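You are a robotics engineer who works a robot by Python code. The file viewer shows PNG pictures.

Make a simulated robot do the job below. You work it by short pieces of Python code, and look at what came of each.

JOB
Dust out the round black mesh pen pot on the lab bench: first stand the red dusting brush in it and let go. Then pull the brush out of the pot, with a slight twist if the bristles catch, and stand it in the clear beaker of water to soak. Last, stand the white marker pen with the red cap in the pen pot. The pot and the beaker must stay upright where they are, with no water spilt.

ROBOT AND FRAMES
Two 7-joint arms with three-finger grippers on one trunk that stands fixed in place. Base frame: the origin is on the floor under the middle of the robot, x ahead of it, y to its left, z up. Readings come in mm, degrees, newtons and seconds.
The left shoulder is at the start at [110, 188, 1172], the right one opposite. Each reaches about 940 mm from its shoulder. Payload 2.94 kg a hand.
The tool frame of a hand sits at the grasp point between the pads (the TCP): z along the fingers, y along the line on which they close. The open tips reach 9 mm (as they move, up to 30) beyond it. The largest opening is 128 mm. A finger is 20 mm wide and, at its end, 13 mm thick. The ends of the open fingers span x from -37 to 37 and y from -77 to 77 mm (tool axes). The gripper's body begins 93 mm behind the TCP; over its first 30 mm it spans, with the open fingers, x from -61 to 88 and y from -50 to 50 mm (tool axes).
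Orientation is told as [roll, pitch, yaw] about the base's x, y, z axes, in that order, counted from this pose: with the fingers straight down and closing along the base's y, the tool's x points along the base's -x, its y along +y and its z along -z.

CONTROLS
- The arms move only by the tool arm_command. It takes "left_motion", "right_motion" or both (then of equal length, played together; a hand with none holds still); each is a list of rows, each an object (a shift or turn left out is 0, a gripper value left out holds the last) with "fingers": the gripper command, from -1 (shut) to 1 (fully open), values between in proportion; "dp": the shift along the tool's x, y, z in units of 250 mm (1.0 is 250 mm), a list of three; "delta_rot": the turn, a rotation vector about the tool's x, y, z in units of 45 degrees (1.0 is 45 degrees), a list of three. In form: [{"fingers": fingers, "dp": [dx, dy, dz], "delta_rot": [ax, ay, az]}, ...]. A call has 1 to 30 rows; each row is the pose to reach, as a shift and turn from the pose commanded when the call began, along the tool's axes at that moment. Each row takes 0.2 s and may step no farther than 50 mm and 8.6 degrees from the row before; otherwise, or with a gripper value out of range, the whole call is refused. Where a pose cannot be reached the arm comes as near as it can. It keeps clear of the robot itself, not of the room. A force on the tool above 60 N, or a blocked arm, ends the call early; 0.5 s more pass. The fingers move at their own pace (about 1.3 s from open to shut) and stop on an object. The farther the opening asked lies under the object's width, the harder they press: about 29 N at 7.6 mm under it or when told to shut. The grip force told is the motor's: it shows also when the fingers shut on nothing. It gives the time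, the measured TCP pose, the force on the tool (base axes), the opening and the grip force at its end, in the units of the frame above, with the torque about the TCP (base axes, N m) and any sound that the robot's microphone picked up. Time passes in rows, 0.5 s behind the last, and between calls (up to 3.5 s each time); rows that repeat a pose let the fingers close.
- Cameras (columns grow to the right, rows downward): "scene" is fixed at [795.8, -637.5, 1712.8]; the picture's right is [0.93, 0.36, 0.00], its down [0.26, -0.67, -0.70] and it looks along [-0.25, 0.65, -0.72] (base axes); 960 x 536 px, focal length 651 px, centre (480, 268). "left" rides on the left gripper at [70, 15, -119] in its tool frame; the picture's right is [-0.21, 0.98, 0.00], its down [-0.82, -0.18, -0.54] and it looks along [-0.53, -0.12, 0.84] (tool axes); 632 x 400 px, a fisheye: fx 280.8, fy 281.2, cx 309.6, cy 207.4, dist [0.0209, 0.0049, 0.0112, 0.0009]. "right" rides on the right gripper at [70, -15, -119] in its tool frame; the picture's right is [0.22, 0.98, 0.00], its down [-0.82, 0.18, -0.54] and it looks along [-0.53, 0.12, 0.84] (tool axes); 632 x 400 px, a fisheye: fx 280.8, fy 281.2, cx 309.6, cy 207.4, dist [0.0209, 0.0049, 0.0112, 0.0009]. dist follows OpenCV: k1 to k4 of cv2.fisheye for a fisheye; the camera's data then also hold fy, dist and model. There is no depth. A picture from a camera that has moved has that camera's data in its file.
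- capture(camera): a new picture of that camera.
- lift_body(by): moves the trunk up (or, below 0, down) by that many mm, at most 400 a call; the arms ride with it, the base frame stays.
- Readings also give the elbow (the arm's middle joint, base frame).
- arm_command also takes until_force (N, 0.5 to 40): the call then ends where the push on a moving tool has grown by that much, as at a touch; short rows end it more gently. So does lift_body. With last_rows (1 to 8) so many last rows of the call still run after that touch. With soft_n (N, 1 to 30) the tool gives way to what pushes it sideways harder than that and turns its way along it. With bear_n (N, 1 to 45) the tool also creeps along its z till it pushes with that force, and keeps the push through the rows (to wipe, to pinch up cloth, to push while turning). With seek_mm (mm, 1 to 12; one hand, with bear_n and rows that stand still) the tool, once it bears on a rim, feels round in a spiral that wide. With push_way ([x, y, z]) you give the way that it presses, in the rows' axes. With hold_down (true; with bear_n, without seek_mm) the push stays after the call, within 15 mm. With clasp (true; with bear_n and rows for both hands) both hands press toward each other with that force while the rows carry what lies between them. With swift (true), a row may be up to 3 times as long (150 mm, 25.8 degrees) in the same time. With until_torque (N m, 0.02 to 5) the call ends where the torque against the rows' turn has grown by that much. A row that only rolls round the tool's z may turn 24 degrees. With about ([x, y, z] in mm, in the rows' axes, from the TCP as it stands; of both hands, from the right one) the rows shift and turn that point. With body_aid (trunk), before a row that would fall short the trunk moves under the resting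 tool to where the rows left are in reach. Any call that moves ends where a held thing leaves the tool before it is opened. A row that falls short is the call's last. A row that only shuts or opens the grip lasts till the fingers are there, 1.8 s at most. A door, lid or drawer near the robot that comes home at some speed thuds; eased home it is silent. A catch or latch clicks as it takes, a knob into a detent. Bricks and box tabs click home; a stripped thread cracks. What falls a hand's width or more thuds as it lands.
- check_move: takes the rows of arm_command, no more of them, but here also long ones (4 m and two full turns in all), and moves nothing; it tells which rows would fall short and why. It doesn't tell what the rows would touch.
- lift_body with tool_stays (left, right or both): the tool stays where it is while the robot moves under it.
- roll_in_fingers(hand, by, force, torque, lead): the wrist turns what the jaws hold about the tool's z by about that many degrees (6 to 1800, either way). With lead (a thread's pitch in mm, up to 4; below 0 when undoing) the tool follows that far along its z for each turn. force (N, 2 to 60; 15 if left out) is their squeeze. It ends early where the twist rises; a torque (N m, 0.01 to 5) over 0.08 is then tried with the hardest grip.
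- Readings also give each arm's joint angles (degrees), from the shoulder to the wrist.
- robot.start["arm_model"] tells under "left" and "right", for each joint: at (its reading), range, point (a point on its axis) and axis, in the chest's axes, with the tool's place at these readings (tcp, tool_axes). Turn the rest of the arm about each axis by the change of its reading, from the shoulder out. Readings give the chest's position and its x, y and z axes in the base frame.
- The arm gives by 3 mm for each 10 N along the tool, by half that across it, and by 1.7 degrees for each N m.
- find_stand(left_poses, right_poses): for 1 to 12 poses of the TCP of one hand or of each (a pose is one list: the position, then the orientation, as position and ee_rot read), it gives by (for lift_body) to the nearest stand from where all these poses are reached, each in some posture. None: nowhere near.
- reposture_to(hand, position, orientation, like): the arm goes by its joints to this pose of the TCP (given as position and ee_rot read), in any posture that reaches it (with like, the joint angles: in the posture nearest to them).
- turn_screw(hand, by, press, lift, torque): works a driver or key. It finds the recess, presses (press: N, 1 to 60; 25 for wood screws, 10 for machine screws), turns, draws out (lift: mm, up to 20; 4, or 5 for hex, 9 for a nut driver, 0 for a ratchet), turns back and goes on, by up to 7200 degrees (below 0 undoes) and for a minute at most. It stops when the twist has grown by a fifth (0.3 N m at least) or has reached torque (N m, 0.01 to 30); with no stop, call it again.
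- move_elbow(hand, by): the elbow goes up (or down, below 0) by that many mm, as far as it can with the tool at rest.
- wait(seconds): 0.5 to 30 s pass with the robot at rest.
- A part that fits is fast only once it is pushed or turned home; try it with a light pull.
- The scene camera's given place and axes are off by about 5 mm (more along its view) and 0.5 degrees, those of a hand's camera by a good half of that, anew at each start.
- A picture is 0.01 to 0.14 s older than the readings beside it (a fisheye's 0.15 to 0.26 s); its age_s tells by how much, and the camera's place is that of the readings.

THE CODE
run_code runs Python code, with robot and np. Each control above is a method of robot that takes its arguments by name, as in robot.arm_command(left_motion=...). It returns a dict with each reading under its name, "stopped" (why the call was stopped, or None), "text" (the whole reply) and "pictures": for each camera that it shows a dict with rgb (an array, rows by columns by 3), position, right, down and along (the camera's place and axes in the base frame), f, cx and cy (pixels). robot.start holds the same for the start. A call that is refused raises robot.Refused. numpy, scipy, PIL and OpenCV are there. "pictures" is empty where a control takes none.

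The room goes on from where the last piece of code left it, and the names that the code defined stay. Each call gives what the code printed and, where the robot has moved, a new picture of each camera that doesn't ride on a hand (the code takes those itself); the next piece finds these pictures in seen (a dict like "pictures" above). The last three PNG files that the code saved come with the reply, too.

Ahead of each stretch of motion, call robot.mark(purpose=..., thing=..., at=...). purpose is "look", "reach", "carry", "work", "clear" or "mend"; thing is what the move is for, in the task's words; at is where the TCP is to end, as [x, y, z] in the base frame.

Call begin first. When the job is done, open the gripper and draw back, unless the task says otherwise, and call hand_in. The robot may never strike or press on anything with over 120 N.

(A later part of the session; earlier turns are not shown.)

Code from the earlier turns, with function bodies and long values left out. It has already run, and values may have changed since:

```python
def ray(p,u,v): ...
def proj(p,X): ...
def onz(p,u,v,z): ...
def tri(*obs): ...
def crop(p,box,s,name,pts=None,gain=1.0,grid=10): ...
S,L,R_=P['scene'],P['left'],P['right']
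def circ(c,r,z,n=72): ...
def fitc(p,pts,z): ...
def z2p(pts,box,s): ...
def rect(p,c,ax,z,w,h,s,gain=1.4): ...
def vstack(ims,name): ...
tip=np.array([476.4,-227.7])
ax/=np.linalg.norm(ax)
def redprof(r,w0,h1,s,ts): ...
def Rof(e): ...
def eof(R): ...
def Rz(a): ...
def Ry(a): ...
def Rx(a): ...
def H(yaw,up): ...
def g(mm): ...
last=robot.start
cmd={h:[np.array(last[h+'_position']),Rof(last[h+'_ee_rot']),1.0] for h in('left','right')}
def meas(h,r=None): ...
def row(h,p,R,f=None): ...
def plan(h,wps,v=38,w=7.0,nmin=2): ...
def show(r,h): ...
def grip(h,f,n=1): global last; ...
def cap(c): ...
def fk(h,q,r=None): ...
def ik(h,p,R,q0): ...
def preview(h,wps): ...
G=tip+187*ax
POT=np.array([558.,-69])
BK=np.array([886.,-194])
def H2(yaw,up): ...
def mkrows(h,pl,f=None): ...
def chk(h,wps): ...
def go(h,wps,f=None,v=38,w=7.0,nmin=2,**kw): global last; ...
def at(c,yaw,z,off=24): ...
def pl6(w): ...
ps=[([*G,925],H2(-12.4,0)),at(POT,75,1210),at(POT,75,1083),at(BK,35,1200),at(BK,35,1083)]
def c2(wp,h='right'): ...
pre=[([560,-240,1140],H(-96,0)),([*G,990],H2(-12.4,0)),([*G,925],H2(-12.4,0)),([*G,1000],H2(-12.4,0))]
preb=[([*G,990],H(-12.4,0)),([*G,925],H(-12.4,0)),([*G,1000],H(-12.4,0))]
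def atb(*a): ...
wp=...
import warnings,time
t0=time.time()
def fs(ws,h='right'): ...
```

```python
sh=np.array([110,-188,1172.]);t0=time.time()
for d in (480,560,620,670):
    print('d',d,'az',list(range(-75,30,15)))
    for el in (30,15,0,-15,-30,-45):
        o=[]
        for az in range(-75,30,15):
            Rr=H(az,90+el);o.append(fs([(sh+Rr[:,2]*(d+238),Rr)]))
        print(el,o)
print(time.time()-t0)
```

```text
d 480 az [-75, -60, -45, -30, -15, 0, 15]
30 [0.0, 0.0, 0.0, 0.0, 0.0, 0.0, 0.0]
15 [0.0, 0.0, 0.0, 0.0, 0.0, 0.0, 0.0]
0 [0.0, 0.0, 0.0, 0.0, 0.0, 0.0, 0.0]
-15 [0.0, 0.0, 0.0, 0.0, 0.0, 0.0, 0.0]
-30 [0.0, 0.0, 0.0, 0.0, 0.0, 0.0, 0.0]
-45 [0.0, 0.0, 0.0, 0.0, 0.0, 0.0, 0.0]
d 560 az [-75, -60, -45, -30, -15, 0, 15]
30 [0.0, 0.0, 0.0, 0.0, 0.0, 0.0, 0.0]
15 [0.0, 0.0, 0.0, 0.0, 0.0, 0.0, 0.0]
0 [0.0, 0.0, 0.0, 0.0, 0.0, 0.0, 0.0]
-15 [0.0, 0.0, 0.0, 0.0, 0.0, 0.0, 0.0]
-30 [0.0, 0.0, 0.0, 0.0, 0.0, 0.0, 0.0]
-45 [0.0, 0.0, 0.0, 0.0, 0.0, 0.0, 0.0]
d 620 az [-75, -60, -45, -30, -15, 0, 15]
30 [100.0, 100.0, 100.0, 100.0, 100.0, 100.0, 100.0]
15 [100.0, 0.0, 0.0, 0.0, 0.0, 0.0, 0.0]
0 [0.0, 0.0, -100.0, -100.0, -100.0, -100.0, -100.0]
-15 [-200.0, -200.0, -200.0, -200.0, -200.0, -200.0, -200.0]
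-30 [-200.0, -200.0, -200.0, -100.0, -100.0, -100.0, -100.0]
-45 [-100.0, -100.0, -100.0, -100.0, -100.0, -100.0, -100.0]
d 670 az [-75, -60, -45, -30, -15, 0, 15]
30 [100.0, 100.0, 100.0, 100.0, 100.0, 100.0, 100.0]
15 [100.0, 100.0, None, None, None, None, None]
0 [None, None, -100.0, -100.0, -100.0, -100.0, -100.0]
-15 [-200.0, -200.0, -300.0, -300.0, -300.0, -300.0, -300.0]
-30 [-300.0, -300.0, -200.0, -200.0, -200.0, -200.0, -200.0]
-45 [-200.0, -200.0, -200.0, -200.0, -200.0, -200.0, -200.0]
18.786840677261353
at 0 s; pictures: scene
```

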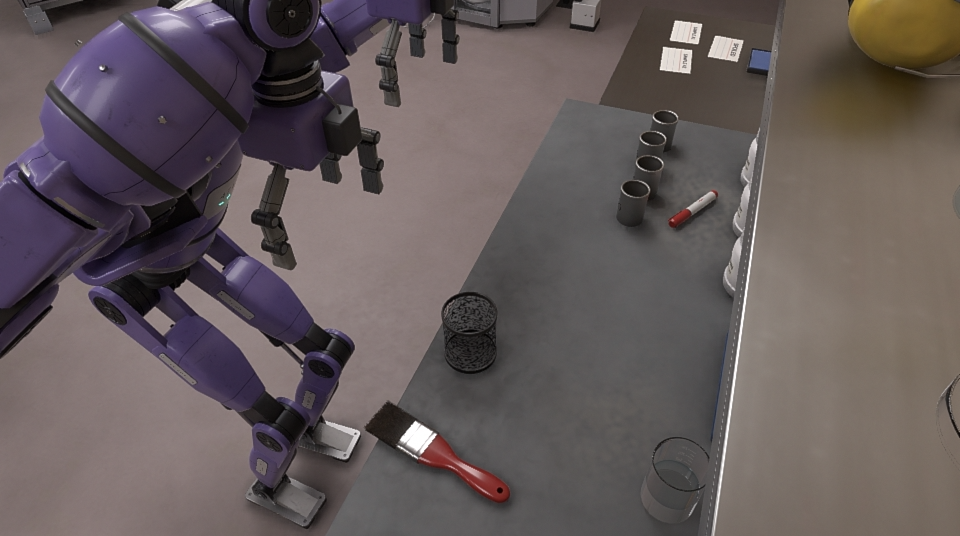

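```python
import re
def short(wp,h='right'):
    r=robot.check_move(**{h+'_motion':mkrows(h,wp)});s=r.get(h+' hand would fall short')
    if not s: return 'OK '+r['text'][:40]
    return re.sub(r'\(1 is at the shoulder\)|the arm would meet the robot\'s|; another.*|; with body.*','',s)
t0=time.time()
for yp in (55,65,75):
  for yb in (-15,-5,5,15,20):
   for zz in (1200,1260):
    wp=pre+[([620,-200,1160],H2(yp*.5,50)),at(POT,yp,1210),at(POT,yp,1083),at(POT,yp,1083,90),at(POT,yp,zz),at(BK,yb,zz),at(BK,yb,1083),at(BK,yb,1083,120)]
    print('top',yp,yb,zz,short(wp))
for yp in (55,60,65,70,75):
  for yb in (0,10,20):
    wp=preb+[([680,-220,1180],H(20,70)),([590,-140,1210],H(48,88)),atb(POT,yp,1210),atb(POT,yp,1083),atb(POT,yp,1083,90),atb(POT,yp,1210),atb(BK,yb,1200),atb(BK,yb,1083),atb(BK,yb,1083,120)]
    print('below',yp,yb,short(wp))
print(time.time()-t0)
```

```text
top 55 -15 1200 OK every row is in reach
top 55 -15 1260 row 10 (row 10: the arm can't take that pose from this posture; short by 330.0 mm and 84.0 degrees
top 55 -5 1200 OK every row is in reach
top 55 -5 1260 row 10, 11 (row 10: the arm can't take that pose from this posture; short by 329.0 mm and 72.0 degrees
top 55 5 1200 OK every row is in reach
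top 55 5 1260 row 11 (row 11:  body; short by 32.0 mm and 0.0 degrees
top 55 15 1200 row 11 (row 11:  body; short by 20.0 mm and 0.0 degrees
top 55 15 1260 row 11 (row 11:  body; short by 45.0 mm and 0.0 degrees
top 55 20 1200 row 11 (row 11:  body; short by 29.0 mm and 0.0 degrees
top 55 20 1260 row 11 (row 11:  body; short by 43.0 mm and 0.0 degrees
top 65 -15 1200 row 10, 11, 12 (row 10: the arm can't take that pose from this posture; short by 275.0 mm and 81.0 degrees
top 65 -15 1260 OK every row is in reach
top 65 -5 1200 row 10, 11, 12 (row 10: joint 1, 7 at its end ; short by 252.0 mm and 65.0 degrees
top 65 -5 1260 OK every row is in reach
top 65 5 1200 row 10, 11, 12 (row 10: joint 1, 3, 7 at its end ; short by 232.0 mm and 52.0 degrees
top 65 5 1260 OK every row is in reach
top 65 15 1200 row 10, 11, 12 (row 10: joint 1, 3, 7 at its end ; short by 187.0 mm and 34.0 degrees
top 65 15 1260 row 10, 11, 12 (row 10:  body; short by 210.0 mm and 36.0 degrees
top 65 20 1200 row 10, 11, 12 (row 10: joint 3, 7 at its end ; short by 131.0 mm and 21.0 degrees
top 65 20 1260 row 10, 11, 12 (row 10:  body; short by 190.0 mm and 29.0 degrees
top 75 -15 1200 row 10 (row 10: joint 7 at its end ; short by 226.0 mm and 75.0 degrees
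top 75 -15 1260 OK every row is in reach
top 75 -5 1200 row 10, 11, 12 (row 10: joint 7 at its end ; short by 209.0 mm and 62.0 degrees
top 75 -5 1260 OK every row is in reach
top 75 5 1200 row 10, 11, 12 (row 10: joint 3, 7 at its end ; short by 174.0 mm and 45.0 degrees
top 75 5 1260 OK every row is in reach
top 75 15 1200 row 10, 11, 12 (row 10: joint 3, 7 at its end ; short by 125.0 mm and 27.0 degrees
top 75 15 1260 row 10 (row 10:  body; short by 157.0 mm and 34.0 degrees
top 75 20 1200 row 10, 11, 12 (row 10: joint 3, 7 at its end ; short by 70.0 mm and 14.0 degrees
top 75 20 1260 row 10, 11, 12 (row 10:  body; short by 122.0 mm and 23.0 degrees
below 55 0 row 5, 6, 7, 8, 9, 10, 11, 12 (row 5: joint 1, 5 at its end ; short by 24.0 mm and 7.0 degrees
below 55 10 row 5, 6, 7, 8, 9, 10, 11, 12 (row 5: joint 1, 5 at its end ; short by 24.0 mm and 7.0 degrees
below 55 20 row 5, 6, 7, 8, 9, 10, 11, 12 (row 5: joint 1, 5 at its end ; short by 24.0 mm and 7.0 degrees
below 60 0 row 5, 6, 7, 8, 10, 11, 12 (row 5: joint 1, 5 at its end ; short by 24.0 mm and 7.0 degrees
below 60 10 row 5, 6, 7, 8, 10, 11, 12 (row 5: joint 1, 5 at its end ; short by 24.0 mm and 7.0 degrees
below 60 20 row 5, 6, 7, 8, 10, 11, 12 (row 5: joint 1, 5 at its end ; short by 24.0 mm and 7.0 degrees
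below 65 0 row 5, 6, 10, 11, 12 (row 5: joint 1, 5 at its end ; short by 24.0 mm and 7.0 degrees
below 65 10 row 5, 6, 10, 11, 12 (row 5: joint 1, 5 at its end ; short by 24.0 mm and 7.0 degrees
below 65 20 row 5, 6, 10, 11, 12 (row 5: joint 1, 5 at its end ; short by 24.0 mm and 7.0 degrees
below 70 0 row 5, 6, 7, 10, 11, 12 (row 5: joint 1, 5 at its end ; short by 24.0 mm and 7.0 degrees
below 70 10 row 5, 6, 7, 10, 11, 12 (row 5: joint 1, 5 at its end ; short by 24.0 mm and 7.0 degrees
below 70 20 row 5, 6, 7, 10, 11, 12 (row 5: joint 1, 5 at its end ; short by 24.0 mm and 7.0 degrees
below 75 0 row 5, 6, 10, 11, 12 (row 5: joint 1, 5 at its end ; short by 24.0 mm and 7.0 degrees
below 75 10 row 5, 6, 10, 11, 12 (row 5: joint 1, 5 at its end ; short by 24.0 mm and 7.0 degrees
below 75 20 row 5, 6, 10, 11, 12 (row 5: joint 1, 5 at its end ; short by 24.0 mm and 7.0 degrees
57.77416276931763
at 0 s; pictures: scene
```

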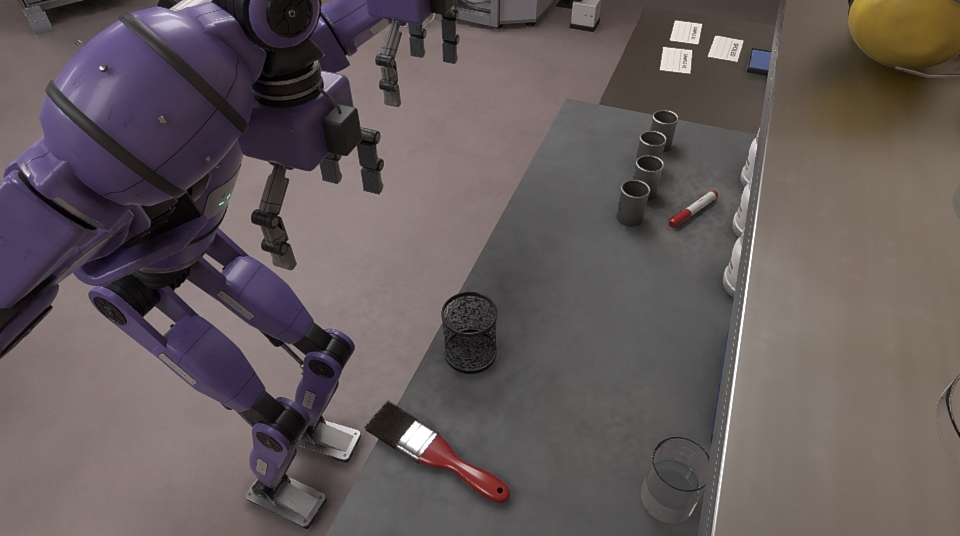

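```python
p0=cmd['right'][0];p1=np.array([*G,985.])
wps=[(p0+(p1-p0)*np.array([s**.85,s**.85,s]),H(-192.4*s,0)) for s in np.linspace(0,1,7)[1:]]
pl=plan('right',wps,w=8.2);print(len(pl));print(short(pl))
robot.mark(purpose='reach',thing='red dusting brush',at=[float(G[0]),float(G[1]),925.])
go('right',wps,f=g(56),w=8.2)
pr=cap('right');ps_=cap('scene');PR1,PS1=pr,ps_
crop(pr,(0,0,632,400),2,'a.png',gain=1.3,grid=50)
i2,r2=rect(pr,tip,ax,902,(-20,240),(-45,45),4);vstack([i2],'b.png');redprof(r2,-20,45,4,range(90,226,5))
```

```text
25
OK every row is in reach
t 1.3 stopped stopped in row 5 (right hand): the arm was blocked (arm near the robot's body); the commanded pose is now the measured one {'position': [464.7, -217.6, 1234.1], 'ee_rot': [0.0, 0.1, -15.7], 'ft_force': [-0.7, -0.3, -0.3], 'ft_torque': [0.03, -0.02, -0.03], 'opening': 55.6, 'grip_force': 0.0, 'joint angles': [145.8, 87.6, -73.1, 107.6, -56.2, 112.9, -104.4], 'elbow': [289.6, -463.9, 1325.2]} [("right joints allow a turn about the tool's z of", [280.0, -10.0]), ('trunk travel left (down, up)', [-367.0, 180.0]), ('chest position', [61.2, -0.9, 1160.3]), ('stops so far', 1), ('stopped in row 5 (right hand)', "the arm was blocked (arm near the robot's body); the commanded pose is now the measured one")]
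95 w 44.75 c -4.5 | 100 w 44.75 c -4.25 | 105 w 42.0 c -4.375 | 110 w 39.0 c -4.375 | 115 w 35.0 c -4.375 | 120 w 31.0 c -4.375 | 125 w 27.0 c -4.625 | 130 w 23.25 c -4.5 | 135 w 21.5 c -4.625 | 140 w 21.0 c -4.625 | 145 w 21.5 c -4.625 | 150 w 22.25 c -4.5 | 155 w 23.75 c -4.75 | 160 w 25.25 c -4.75 | 165 w 26.5 c -4.625 | 170 w 28.0 c -4.625 | 175 w 29.5 c -4.625 | 180 w 30.25 c -4.75 | 185 w 30.5 c -4.625 | 190 w 30.75 c -4.75 | 195 w 30.5 c -4.625 | 200 w 29.75 c -4.5 | 205 w 27.75 c -4.5 | 210 w 24.75 c -4.5 | 215 w 19.25 c -4.5 | 220 w 0.25 c -3.25 |
at 1 s; pictures: scene, a.png, b.png
```

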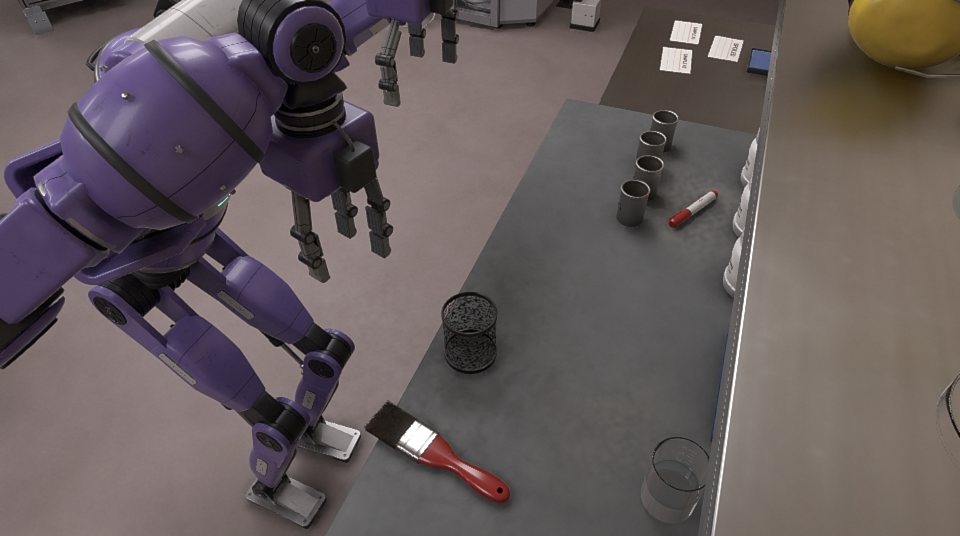

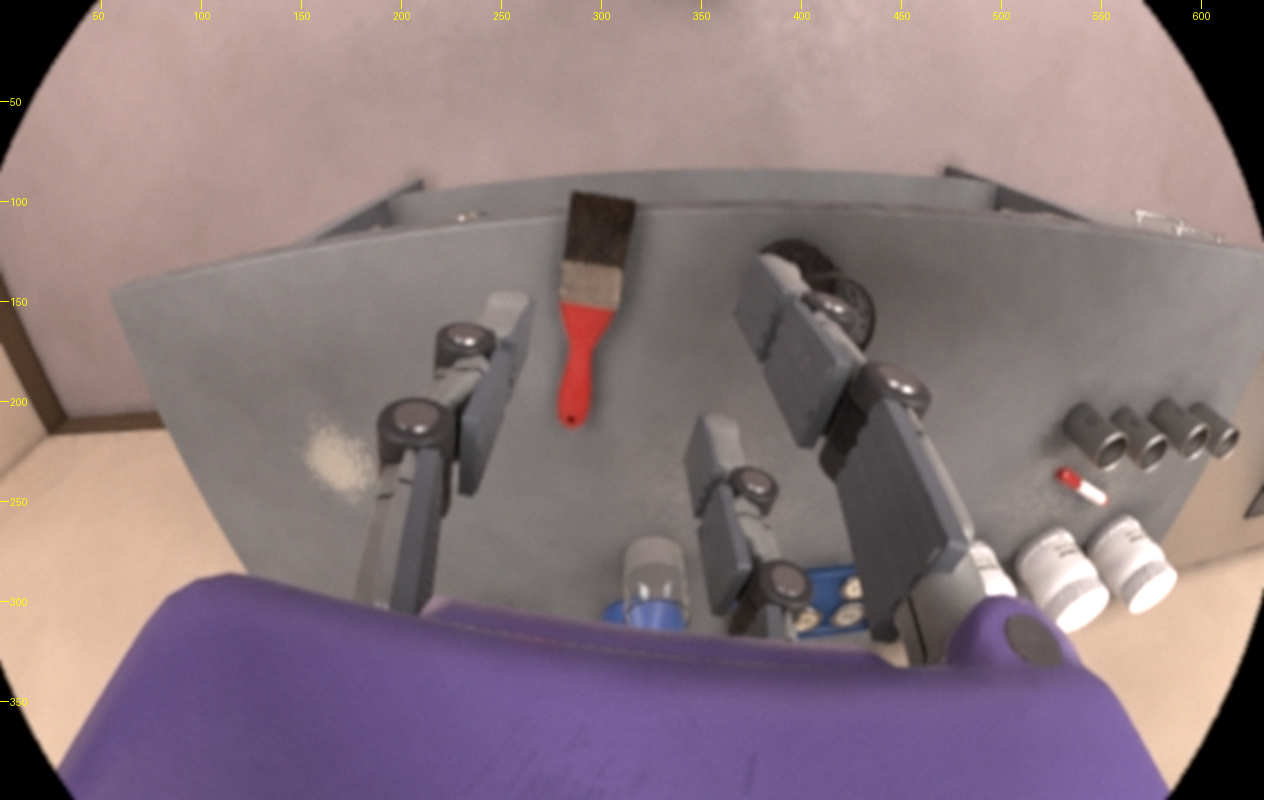

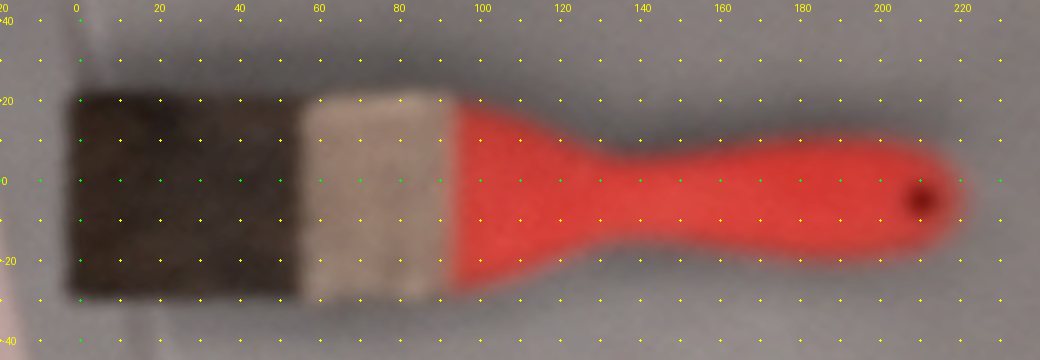

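```python
p0,Rc=cmd['right'][:2]
for a in (-170,-90,-45,-20,10,20,45): print('turn',a,short([(p0,Rz(a)@Rc)]))
for d in ([50,0,0],[0,-50,0],[0,50,0],[0,0,-50],[-30,0,0],[100,-25,-130],[194,-50,-250]): print(d,short([(p0+d,Rc)]))
for k in (1,1.5,2,3):
    wps=[(p0+(p1-p0)*(1-(1-s)**k),H(-15.7-176.7*s,0)) for s in np.linspace(0,1,9)[1:]]
    pl=plan('right',wps,w=8.2);print(k,len(pl),short(pl))
```

```text
turn -170 OK every row is in reach
turn -90 OK every row is in reach
turn -45 OK every row is in reach
turn -20 OK every row is in reach
turn 10 OK every row is in reach
turn 20 OK every row is in reach
turn 45 OK every row is in reach
[50, 0, 0] OK every row is in reach
[0, -50, 0] OK every row is in reach
[0, 50, 0] OK every row is in reach
[0, 0, -50] OK every row is in reach
[-30, 0, 0] OK every row is in reach
[100, -25, -130] OK every row is in reach
[194, -50, -250] OK every row is in reach
1 23 OK every row is in reach
1.5 23 OK every row is in reach
2 23 OK every row is in reach
3 23 OK every row is in reach
at 1 s; pictures: scene
```

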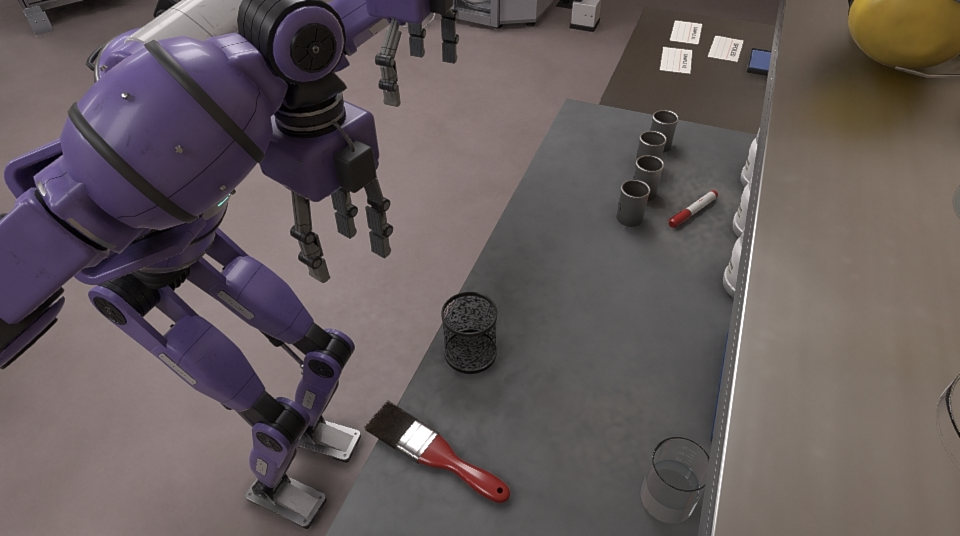

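```python
def run(h,pl,f=None,**kw):
    global last
    assert len(pl)<=30,len(pl)
    r=robot.arm_command(**{h+'_motion':mkrows(h,pl,f)},**kw);last=r
    if r['stopped']:cmd[h][0],cmd[h][1]=meas(h)
    else:cmd[h][0],cmd[h][1]=np.array(pl[-1][0],float),pl[-1][1]
    show(r,h);return r
n=26;k=np.arange(n)
wv=np.clip((k-1)/5,0,1);ang=np.cumsum(wv)/wv.sum()*176.7
tv=np.minimum(1,(k+.7)/2.)*np.exp(-np.maximum(0,k-3)/4.5)+0.05;s=np.cumsum(tv)/tv.sum()
pl=[(p0+(p1-p0)*s[i],H(-15.7-ang[i],0)) for i in range(n)]
print(np.diff(np.r_[0,s]).max()*np.linalg.norm(p1-p0),np.diff(ang).max(),short(pl))
run('right',pl,g(56))
pr=cap('right');ps_=cap('scene');PR2,PS2=pr,ps_
crop(pr,(0,0,632,400),2,'a.png',gain=1.3,grid=50)
i2,r2=rect(pr,tip,ax,902,(-20,240),(-45,45),4);vstack([i2],'b.png');redprof(r2,-20,45,4,range(90,226,5))
```

```text
39.5728685191267 8.031818181818196 OK every row is in reach
t 1.9 stopped stopped in row 1 (right hand): the arm was blocked (arm near the robot's body); the commanded pose is now the measured one {'position': [463.4, -218.3, 1234.4], 'ee_rot': [0.0, 0.1, -15.7], 'ft_force': [0.2, -0.9, 0.3], 'ft_torque': [0.02, -0.01, -0.01], 'opening': 55.6, 'grip_force': 0.0, 'joint angles': [145.7, 87.6, -73.0, 107.6, -56.3, 113.0, -104.4], 'elbow': [289.6, -463.9, 1325.2]} [("right joints allow a turn about the tool's z of", [280.0, 0.0]), ('trunk travel left (down, up)', [-367.0, 180.0]), ('chest position', [61.7, -1.0, 1160.2]), ('stops so far', 2), ('stopped in row 1 (right hand)', "the arm was blocked (arm near the robot's body); the commanded pose is now the measured one")]
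95 w 34.5 c -7.125 | 100 w 45.5 c -4.125 | 105 w 43.5 c -4.125 | 110 w 40.5 c -4.125 | 115 w 37.0 c -4.375 | 120 w 33.0 c -4.375 | 125 w 28.75 c -4.5 | 130 w 24.75 c -4.5 | 135 w 22.5 c -4.625 | 140 w 21.25 c -4.75 | 145 w 21.0 c -4.625 | 150 w 22.0 c -4.625 | 155 w 23.0 c -4.625 | 160 w 24.5 c -4.875 | 165 w 26.0 c -4.875 | 170 w 27.25 c -4.5 | 175 w 29.0 c -4.625 | 180 w 30.25 c -4.75 | 185 w 30.75 c -4.75 | 190 w 30.75 c -4.75 | 195 w 31.0 c -4.875 | 200 w 30.25 c -4.75 | 205 w 29.0 c -4.625 | 210 w 27.0 c -4.625 | 215 w 23.25 c -4.75 | 220 w 15.25 c -4.5 |
at 2 s; pictures: scene, a.png, b.png
```

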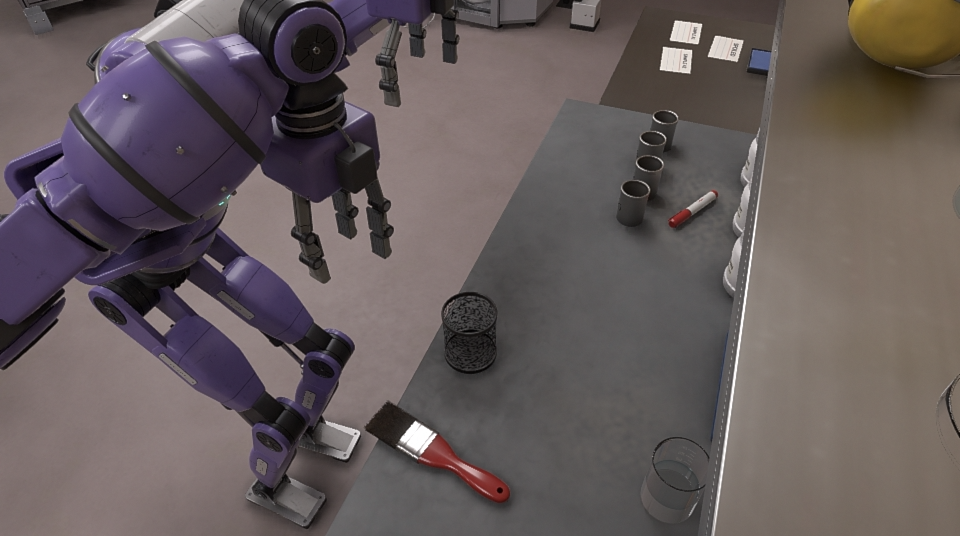

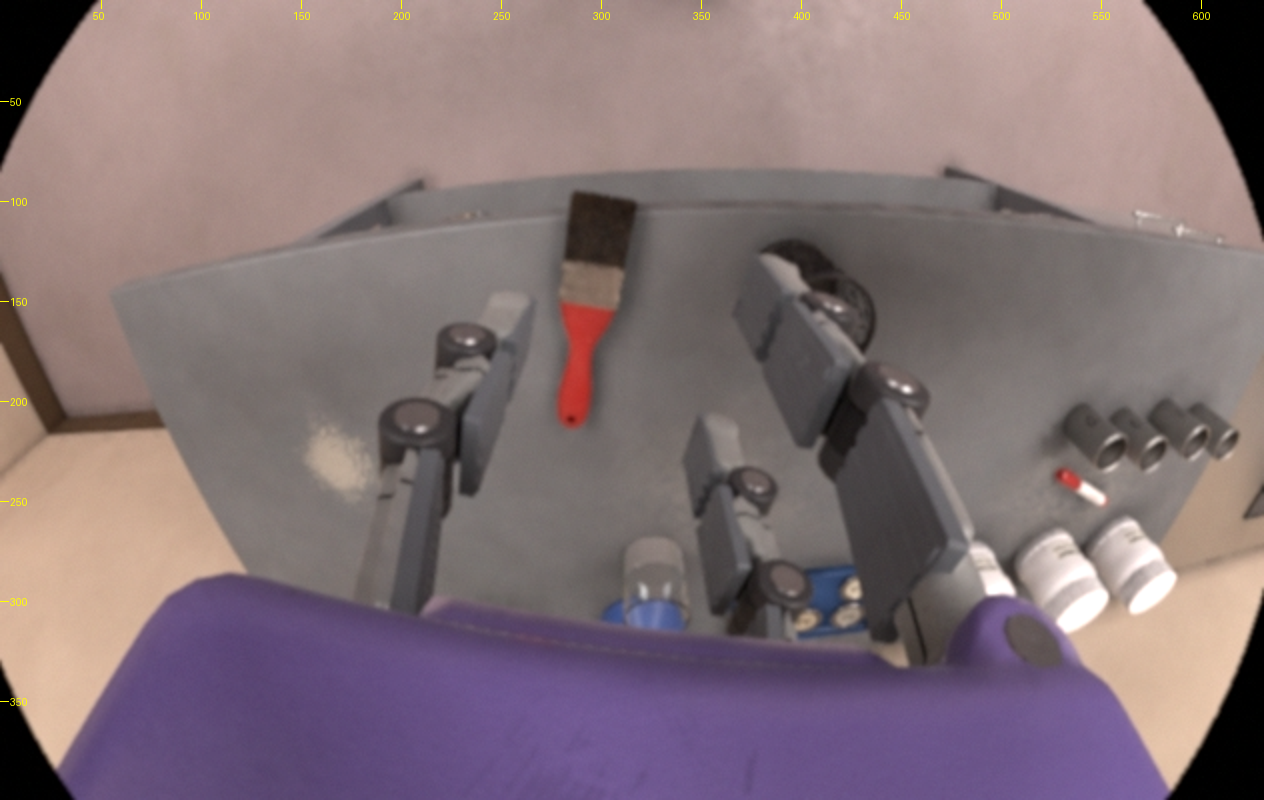

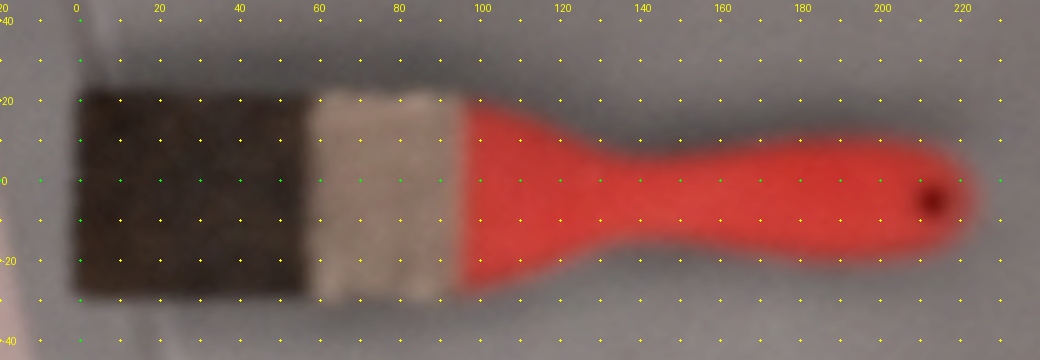

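```python
print(last['text'])
p0,Rc=cmd['right'][:2]
q=np.array(last['right_joint angles']);a,b,pts=fk('right',q);al,bl,ptl=fk('left',last['left_joint angles'])
print(pts,ptl)
crop(PS2,(0,0,480,400),3,'a.png',pts=proj(S,np.r_[pts,[a],ptl,[al]]),gain=1.5,grid=50)
for d in ([10,0,0],[0,-10,0],[0,10,0],[0,0,-10],[0,0,10],[-10,0,0],[0,0,-200],[0,0,-350],[0,0,-500],[300,0,0],[300,0,-300]): print(d,short([(p0+d,Rc)]))
pl_=cap('left');crop(pl_,(0,0,632,400),2,'b.png',gain=1.3,grid=50)
```

```text
time: 1.9
left_position: [395.4, 122.2, 1241.4]
left_ee_rot: [-0.3, 0.0, 0.1]
left_ft_force: [-0.3, -1.3, -0.4]
left_ft_torque: [-0.01, 0.02, -0.02]
left_opening: 128.2
left_grip_force: 0.0
left_joint angles: [137.0, 74.2, -50.8, 116.0, 131.0, -115.2, 87.0]
left_elbow: [355.3, 415.0, 1317.2]
right_position: [463.4, -218.3, 1234.4]
right_ee_rot: [0.0, 0.1, -15.7]
right_ft_force: [0.2, -0.9, 0.3]
right_ft_torque: [0.02, -0.01, -0.01]
right_opening: 55.6
right_grip_force: 0.0
right_joint angles: [145.7, 87.6, -73.0, 107.6, -56.3, 113.0, -104.4]
right_elbow: [289.6, -463.9, 1325.2]
right joints allow a turn about the tool's z of: [280.0, 0.0]
trunk travel left (down, up): [-367.0, 180.0]
chest position: [61.7, -1.0, 1160.2]
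chest axes: [[0.8566, 0.0, -0.5161], [0.0, 1.0, 0.0], [0.5161, 0.0, 0.8566]]
stops so far: 2
stopped in row 1 (right hand): the arm was blocked (arm near the robot's body); the commanded pose is now the measured one
[[  78.83 -126.6  1149.88]
 [ 108.66 -187.99 1175.8 ]
 [ 156.97 -277.33 1215.95]
 [ 289.21 -467.77 1326.08]
 [ 358.18 -401.28 1383.87]
 [ 464.35 -219.53 1472.9 ]
 [ 464.22 -219.52 1417.9 ]] [[  78.83  124.6  1149.88]
 [ 109.84  186.5  1172.89]
 [ 179.99  261.22 1210.73]
 [ 355.11  414.37 1319.16]
 [ 383.35  327.32 1383.69]
 [ 394.25  121.1  1481.38]
 [ 394.34  120.98 1426.38]]
[10, 0, 0] OK every row is in reach
[0, -10, 0] OK every row is in reach
[0, 10, 0] OK every row is in reach
[0, 0, -10] OK every row is in reach
[0, 0, 10] OK every row is in reach
[-10, 0, 0] OK every row is in reach
[0, 0, -200] OK every row is in reach
[0, 0, -350] OK every row is in reach
[0, 0, -500] row 1 (row 1:  body; short by 90.0 mm and 0.0 degrees
[300, 0, 0] row 1 (row 1:  body; short by 20.0 mm and 0.0 degrees; no clear posture reaches the last pose from here; it does with the tool turned by [15.0, -26.0, 0.0] degrees about the base axes
[300, 0, -300] row 1 (row 1:  body; short by 95.0 mm and 0.0 degrees
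at 2 s; pictures: scene, a.png, b.png
```

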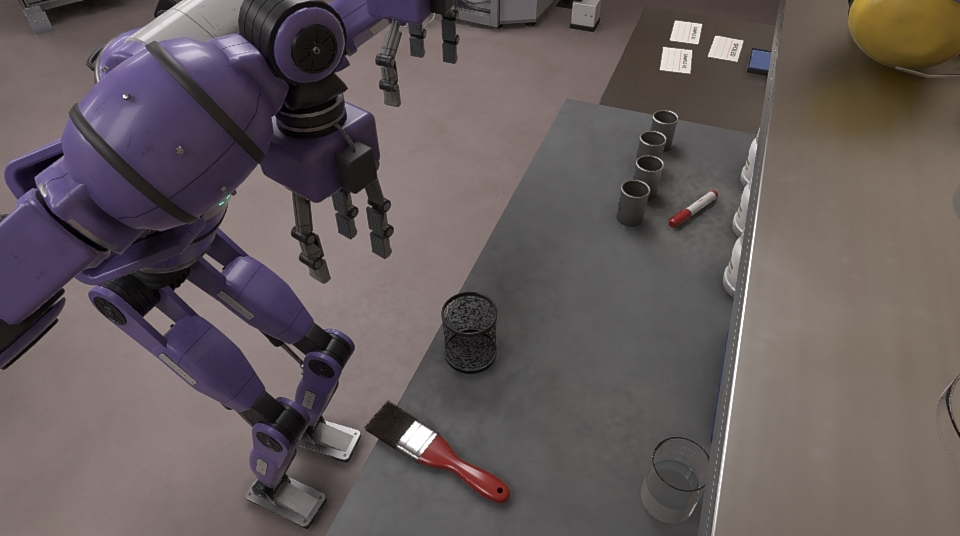

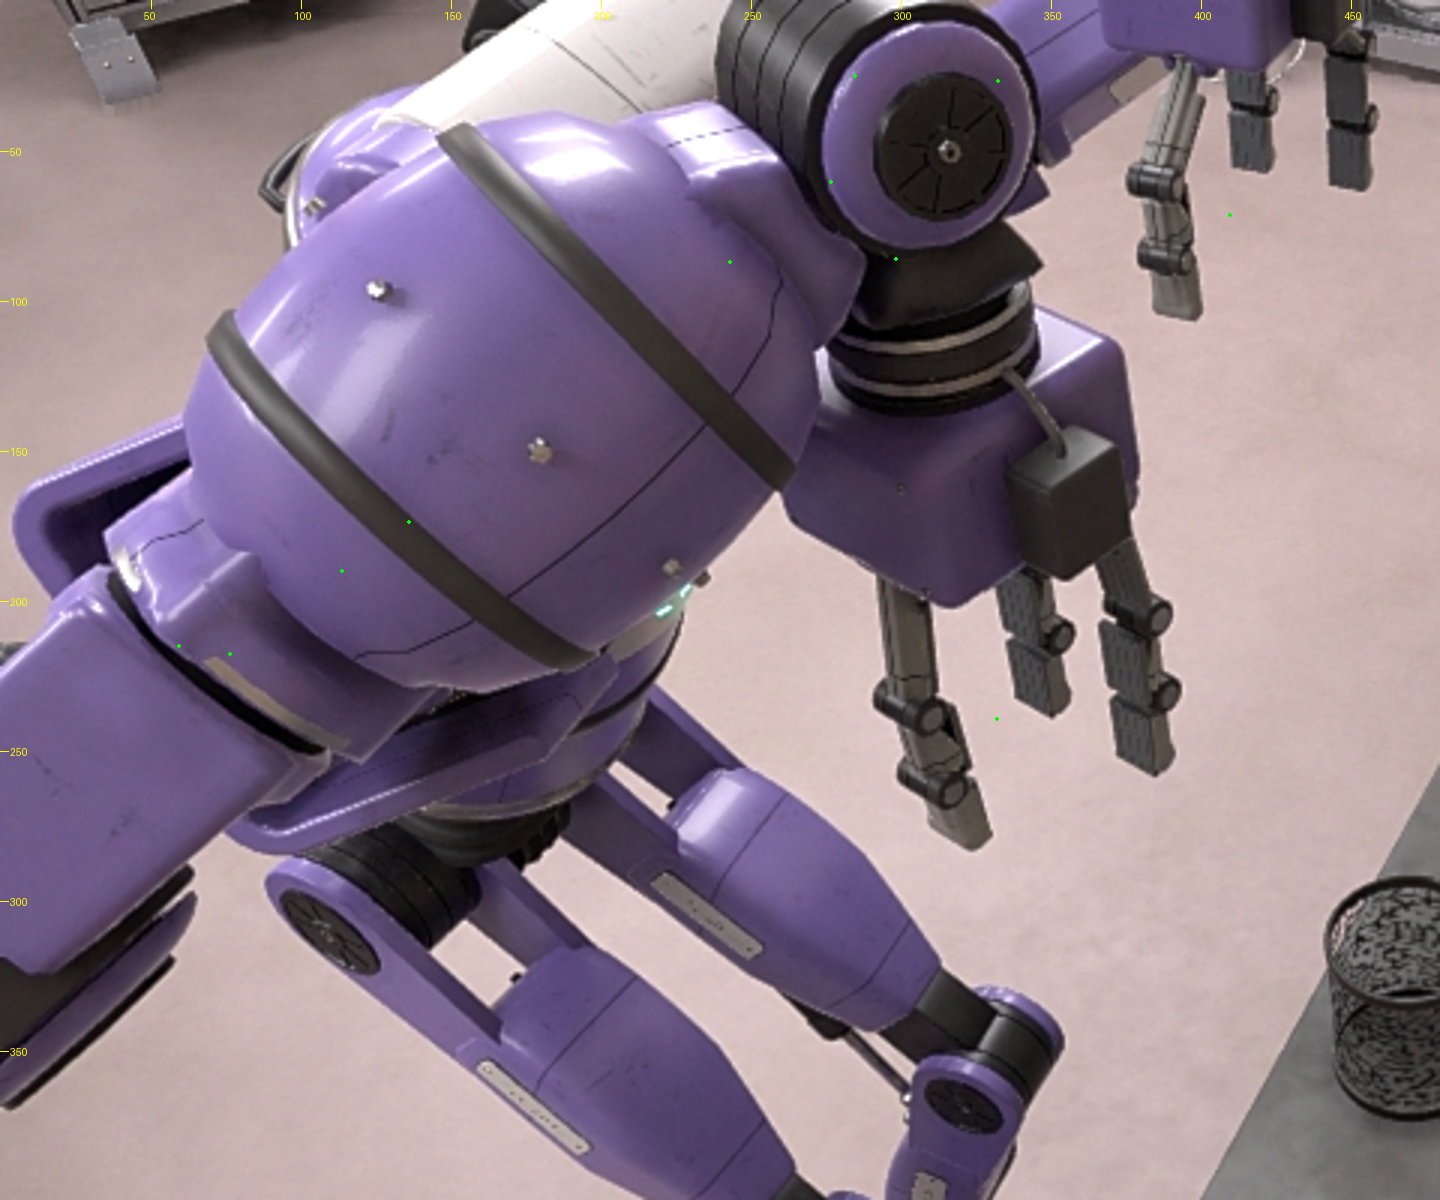

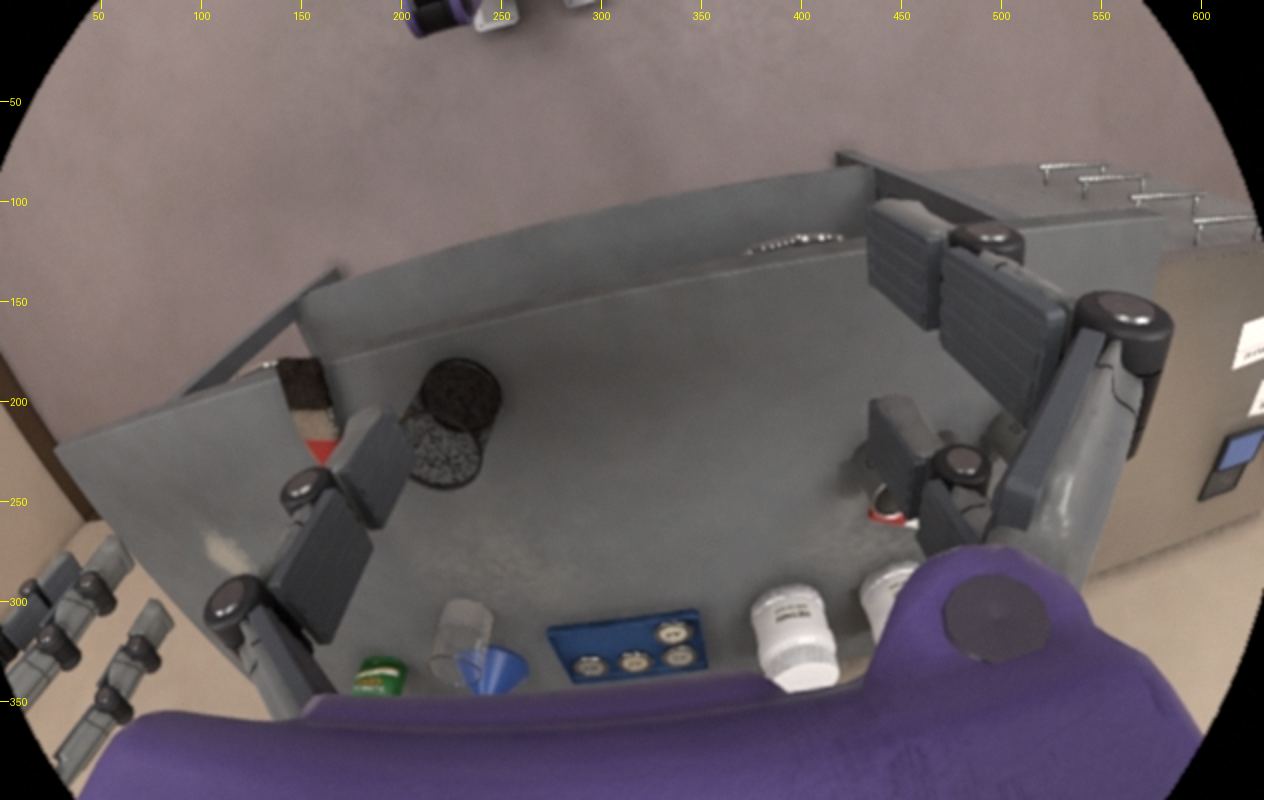

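```python
p1=np.array([*G,1000.])
qt,e=ik('right',p1,H2(-12.4,0),np.array([135,76,-100,85,-70,82,46.]));print(qt,e)
for s in np.linspace(0,1,6):
    a,b,pts=fk('right',q+(qt-q)*s);print(a,b[:,2],pts[3])
robot.mark(purpose='reach',thing='red dusting brush',at=[float(G[0]),float(G[1]),925.])
try:
    last=robot.reposture_to(hand='right',position=list(map(float,p1)),orientation=list(map(float,eof(H2(-12.4,0)))),like=list(map(float,qt)))
    show(last,'right');cmd['right'][0],cmd['right'][1]=meas('right')
except robot.Refused as ex: print('refused',ex)
pr=cap('right');ps_=cap('scene');PR3,PS3=pr,ps_
crop(pr,(0,0,632,400),2,'a.png',gain=1.3,grid=50)
i2,r2=rect(pr,tip,ax,902,(-20,240),(-45,45),4);vstack([i2],'b.png');redprof(r2,-20,45,4,range(90,226,5))
```

```text
[ 132.72   75.72 -101.69   85.08  -71.03   81.47   46.09] 0.0009817373796478107
[ 463.72 -219.52 1234.81] [-0.  0. -1.] [ 289.21 -467.77 1326.08]
[ 509.2  -212.28 1198.13] [-0.03  0.04 -1.  ] [ 305.98 -459.65 1319.74]
[ 553.03 -212.98 1154.85] [-0.04  0.07 -1.  ] [ 322.07 -451.6  1311.63]
[ 593.51 -222.35 1106.11] [-0.04  0.07 -1.  ] [ 337.33 -443.65 1301.85]
[ 629.2  -240.69 1053.73] [-0.02  0.05 -1.  ] [ 351.64 -435.86 1290.54]
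[ 659.07 -267.73 1000.  ] [-0. -0. -1.] [ 364.89 -428.24 1277.83]
refused it found no way there; nothing moved
95 w 35.5 c -7.125 | 100 w 45.75 c -4.25 | 105 w 43.75 c -4.25 | 110 w 40.5 c -4.125 | 115 w 37.0 c -4.375 | 120 w 33.25 c -4.25 | 125 w 28.75 c -4.5 | 130 w 24.75 c -4.5 | 135 w 22.5 c -4.625 | 140 w 21.25 c -4.75 | 145 w 21.0 c -4.625 | 150 w 21.75 c -4.75 | 155 w 23.0 c -4.625 | 160 w 24.75 c -4.75 | 165 w 26.25 c -4.75 | 170 w 27.25 c -4.75 | 175 w 28.75 c -4.75 | 180 w 30.0 c -4.875 | 185 w 30.75 c -4.75 | 190 w 31.0 c -4.625 | 195 w 31.0 c -4.875 | 200 w 30.25 c -4.75 | 205 w 28.75 c -4.75 | 210 w 27.0 c -4.625 | 215 w 23.0 c -4.625 | 220 w 15.5 c -4.625 |
at 2 s; pictures: scene, a.png, b.png
```

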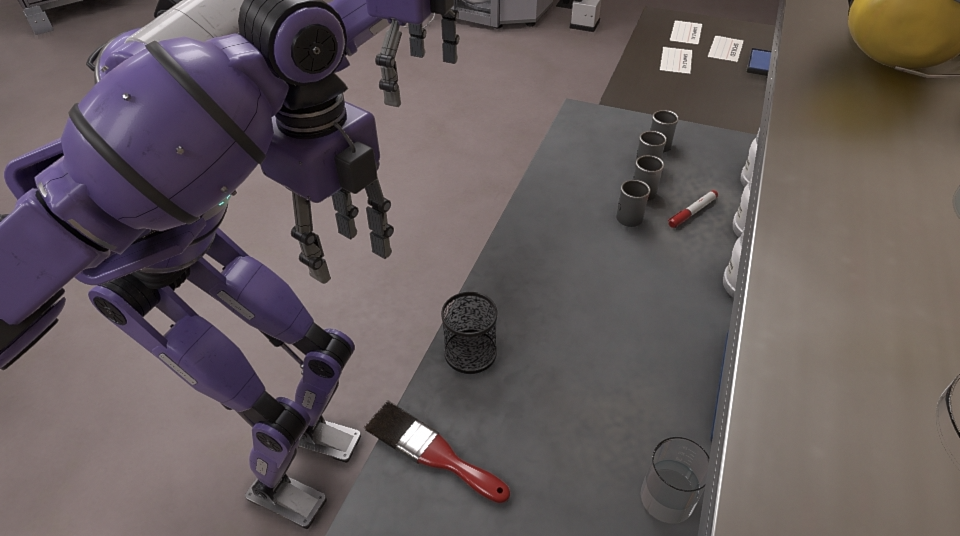

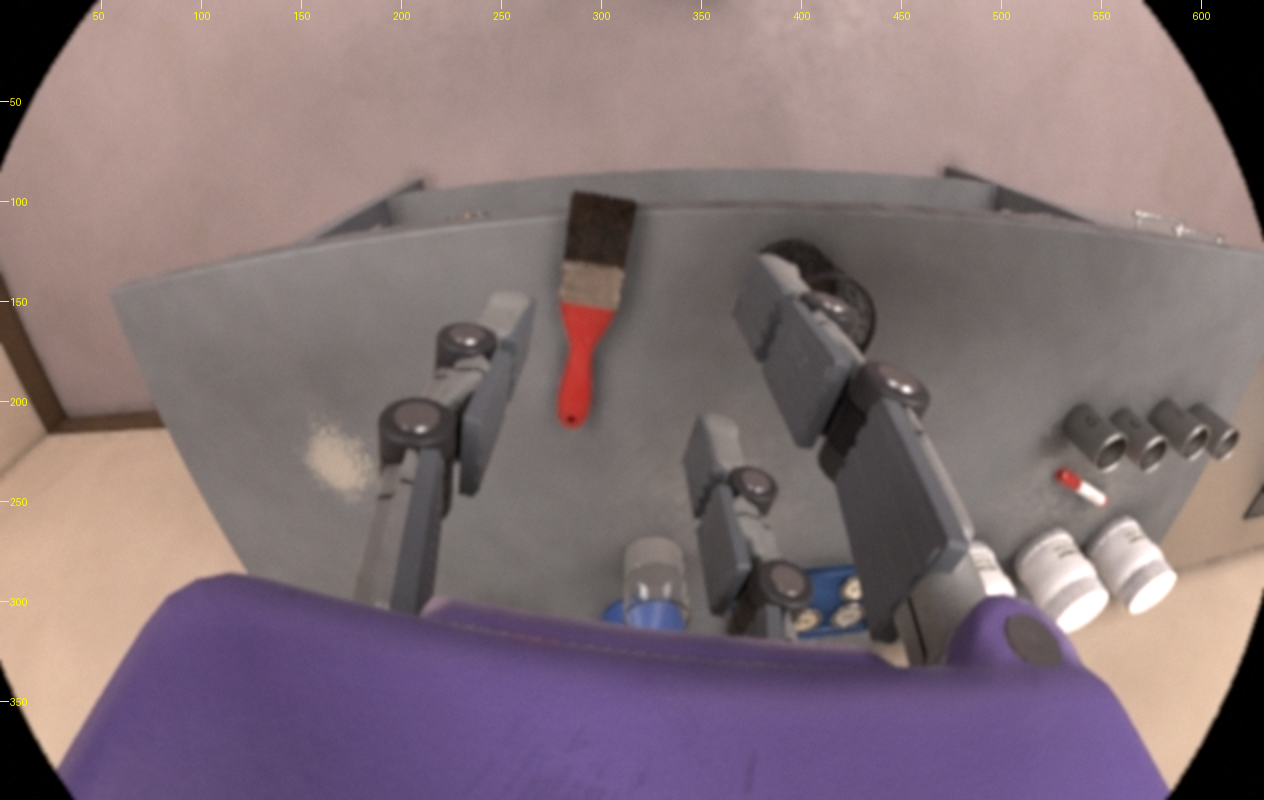

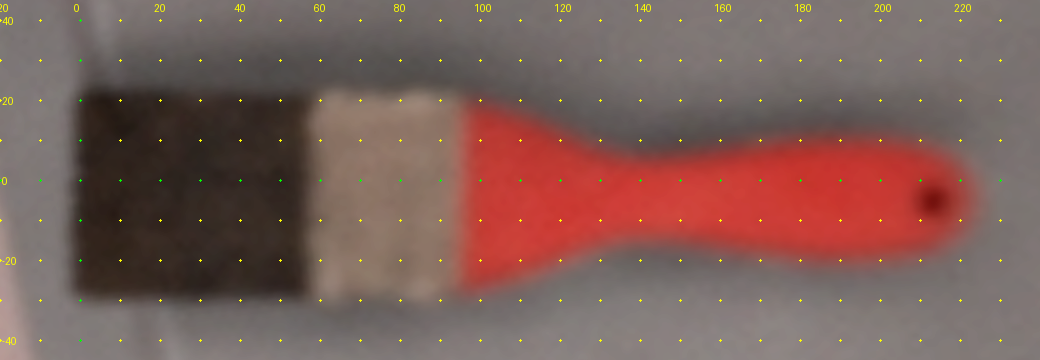

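```python
robot.mark(purpose='mend',thing='right arm blocked on the way to the brush',at=list(map(float,cmd['right'][0])))
try:
    last=robot.move_elbow(hand='right',by=40);show(last,'right')
except robot.Refused as ex: print('refused',ex)
```

```text
t 3.2 stopped None {'position': [463.5, -218.2, 1234.4], 'ee_rot': [0.0, 0.2, -15.8], 'ft_force': [-0.5, 0.0, -0.6], 'ft_torque': [-0.03, 0.01, 0.05], 'opening': 55.6, 'grip_force': 0.1, 'joint angles': [167.4, 88.0, -100.4, 107.6, -53.3, 105.8, -109.9], 'elbow': [257.4, -463.6, 1363.4]} [('trunk travel left (down, up)', [-367.0, 180.0]), ('chest position', [62.7, 0.1, 1158.8]), ('stops so far', 2)]
at 3 s; pictures: scene
```

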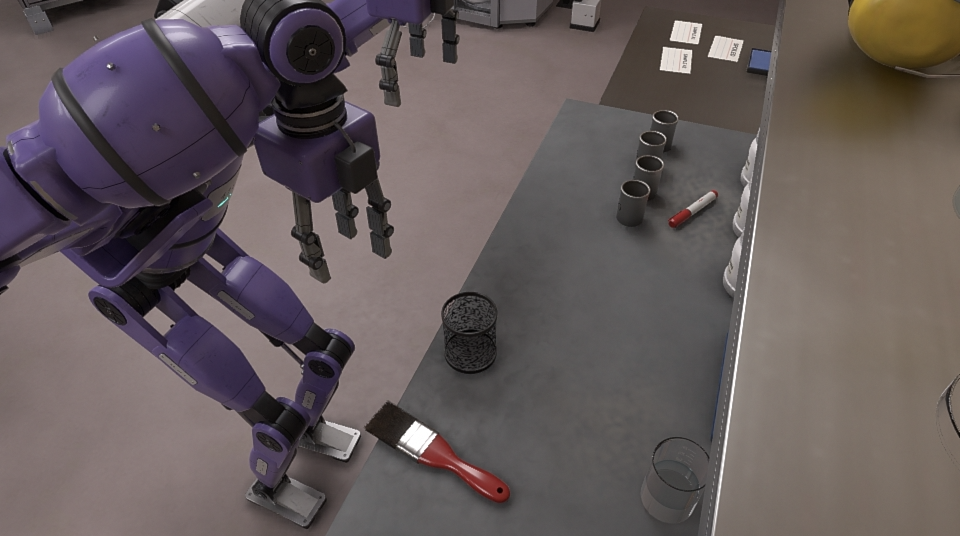

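```python
p0=cmd['right'][0];p1=np.array([*G,985.])
n=25;k=np.arange(n)
wv=np.clip((k+1)/4,0,1)*np.minimum(1,(n-k)/2);ang=np.cumsum(wv)/wv.sum()*176.7
u=(k+1)/n;sxy=1-(1-u)**2.2;sz=u*u*(3-2*u)
pl=[(p0+(p1-p0)*np.array([sxy[i],sxy[i],sz[i]]),H(-15.7-ang[i],0)) for i in range(n)]
st=short(pl);print(np.diff(ang).max(),st)
if st.startswith('OK'):
    robot.mark(purpose='reach',thing='red dusting brush',at=[float(G[0]),float(G[1]),925.])
    run('right',pl,g(56))
pr=cap('right');ps_=cap('scene');PR3,PS3=pr,ps_
crop(pr,(0,0,632,400),2,'a.png',gain=1.3,grid=50)
i2,r2=rect(pr,tip,ax,902,(-20,240),(-45,45),4);vstack([i2],'b.png');redprof(r2,-20,45,4,range(90,226,5))
```

```text
7.682608695652192 row 18, 19, 20, 21, 22, 23, 24, 25 (row 18:  body; short by 16.0 mm and 9.0 degrees
95 w 17.5 c -14.625 | 100 w 45.75 c -4.25 | 105 w 44.0 c -4.125 | 110 w 41.25 c -4.25 | 115 w 37.5 c -4.375 | 120 w 33.5 c -4.125 | 125 w 29.0 c -4.375 | 130 w 25.25 c -4.5 | 135 w 22.5 c -4.625 | 140 w 21.0 c -4.625 | 145 w 21.0 c -4.625 | 150 w 21.5 c -4.625 | 155 w 22.75 c -4.5 | 160 w 24.25 c -4.75 | 165 w 25.75 c -4.75 | 170 w 27.25 c -4.75 | 175 w 28.75 c -4.75 | 180 w 30.0 c -4.875 | 185 w 30.75 c -4.75 | 190 w 31.5 c -4.625 | 195 w 31.0 c -4.875 | 200 w 30.25 c -4.75 | 205 w 29.0 c -4.625 | 210 w 27.25 c -4.75 | 215 w 23.5 c -4.625 | 220 w 16.75 c -4.5 |
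at 3 s; pictures: scene, a.png, b.png
```

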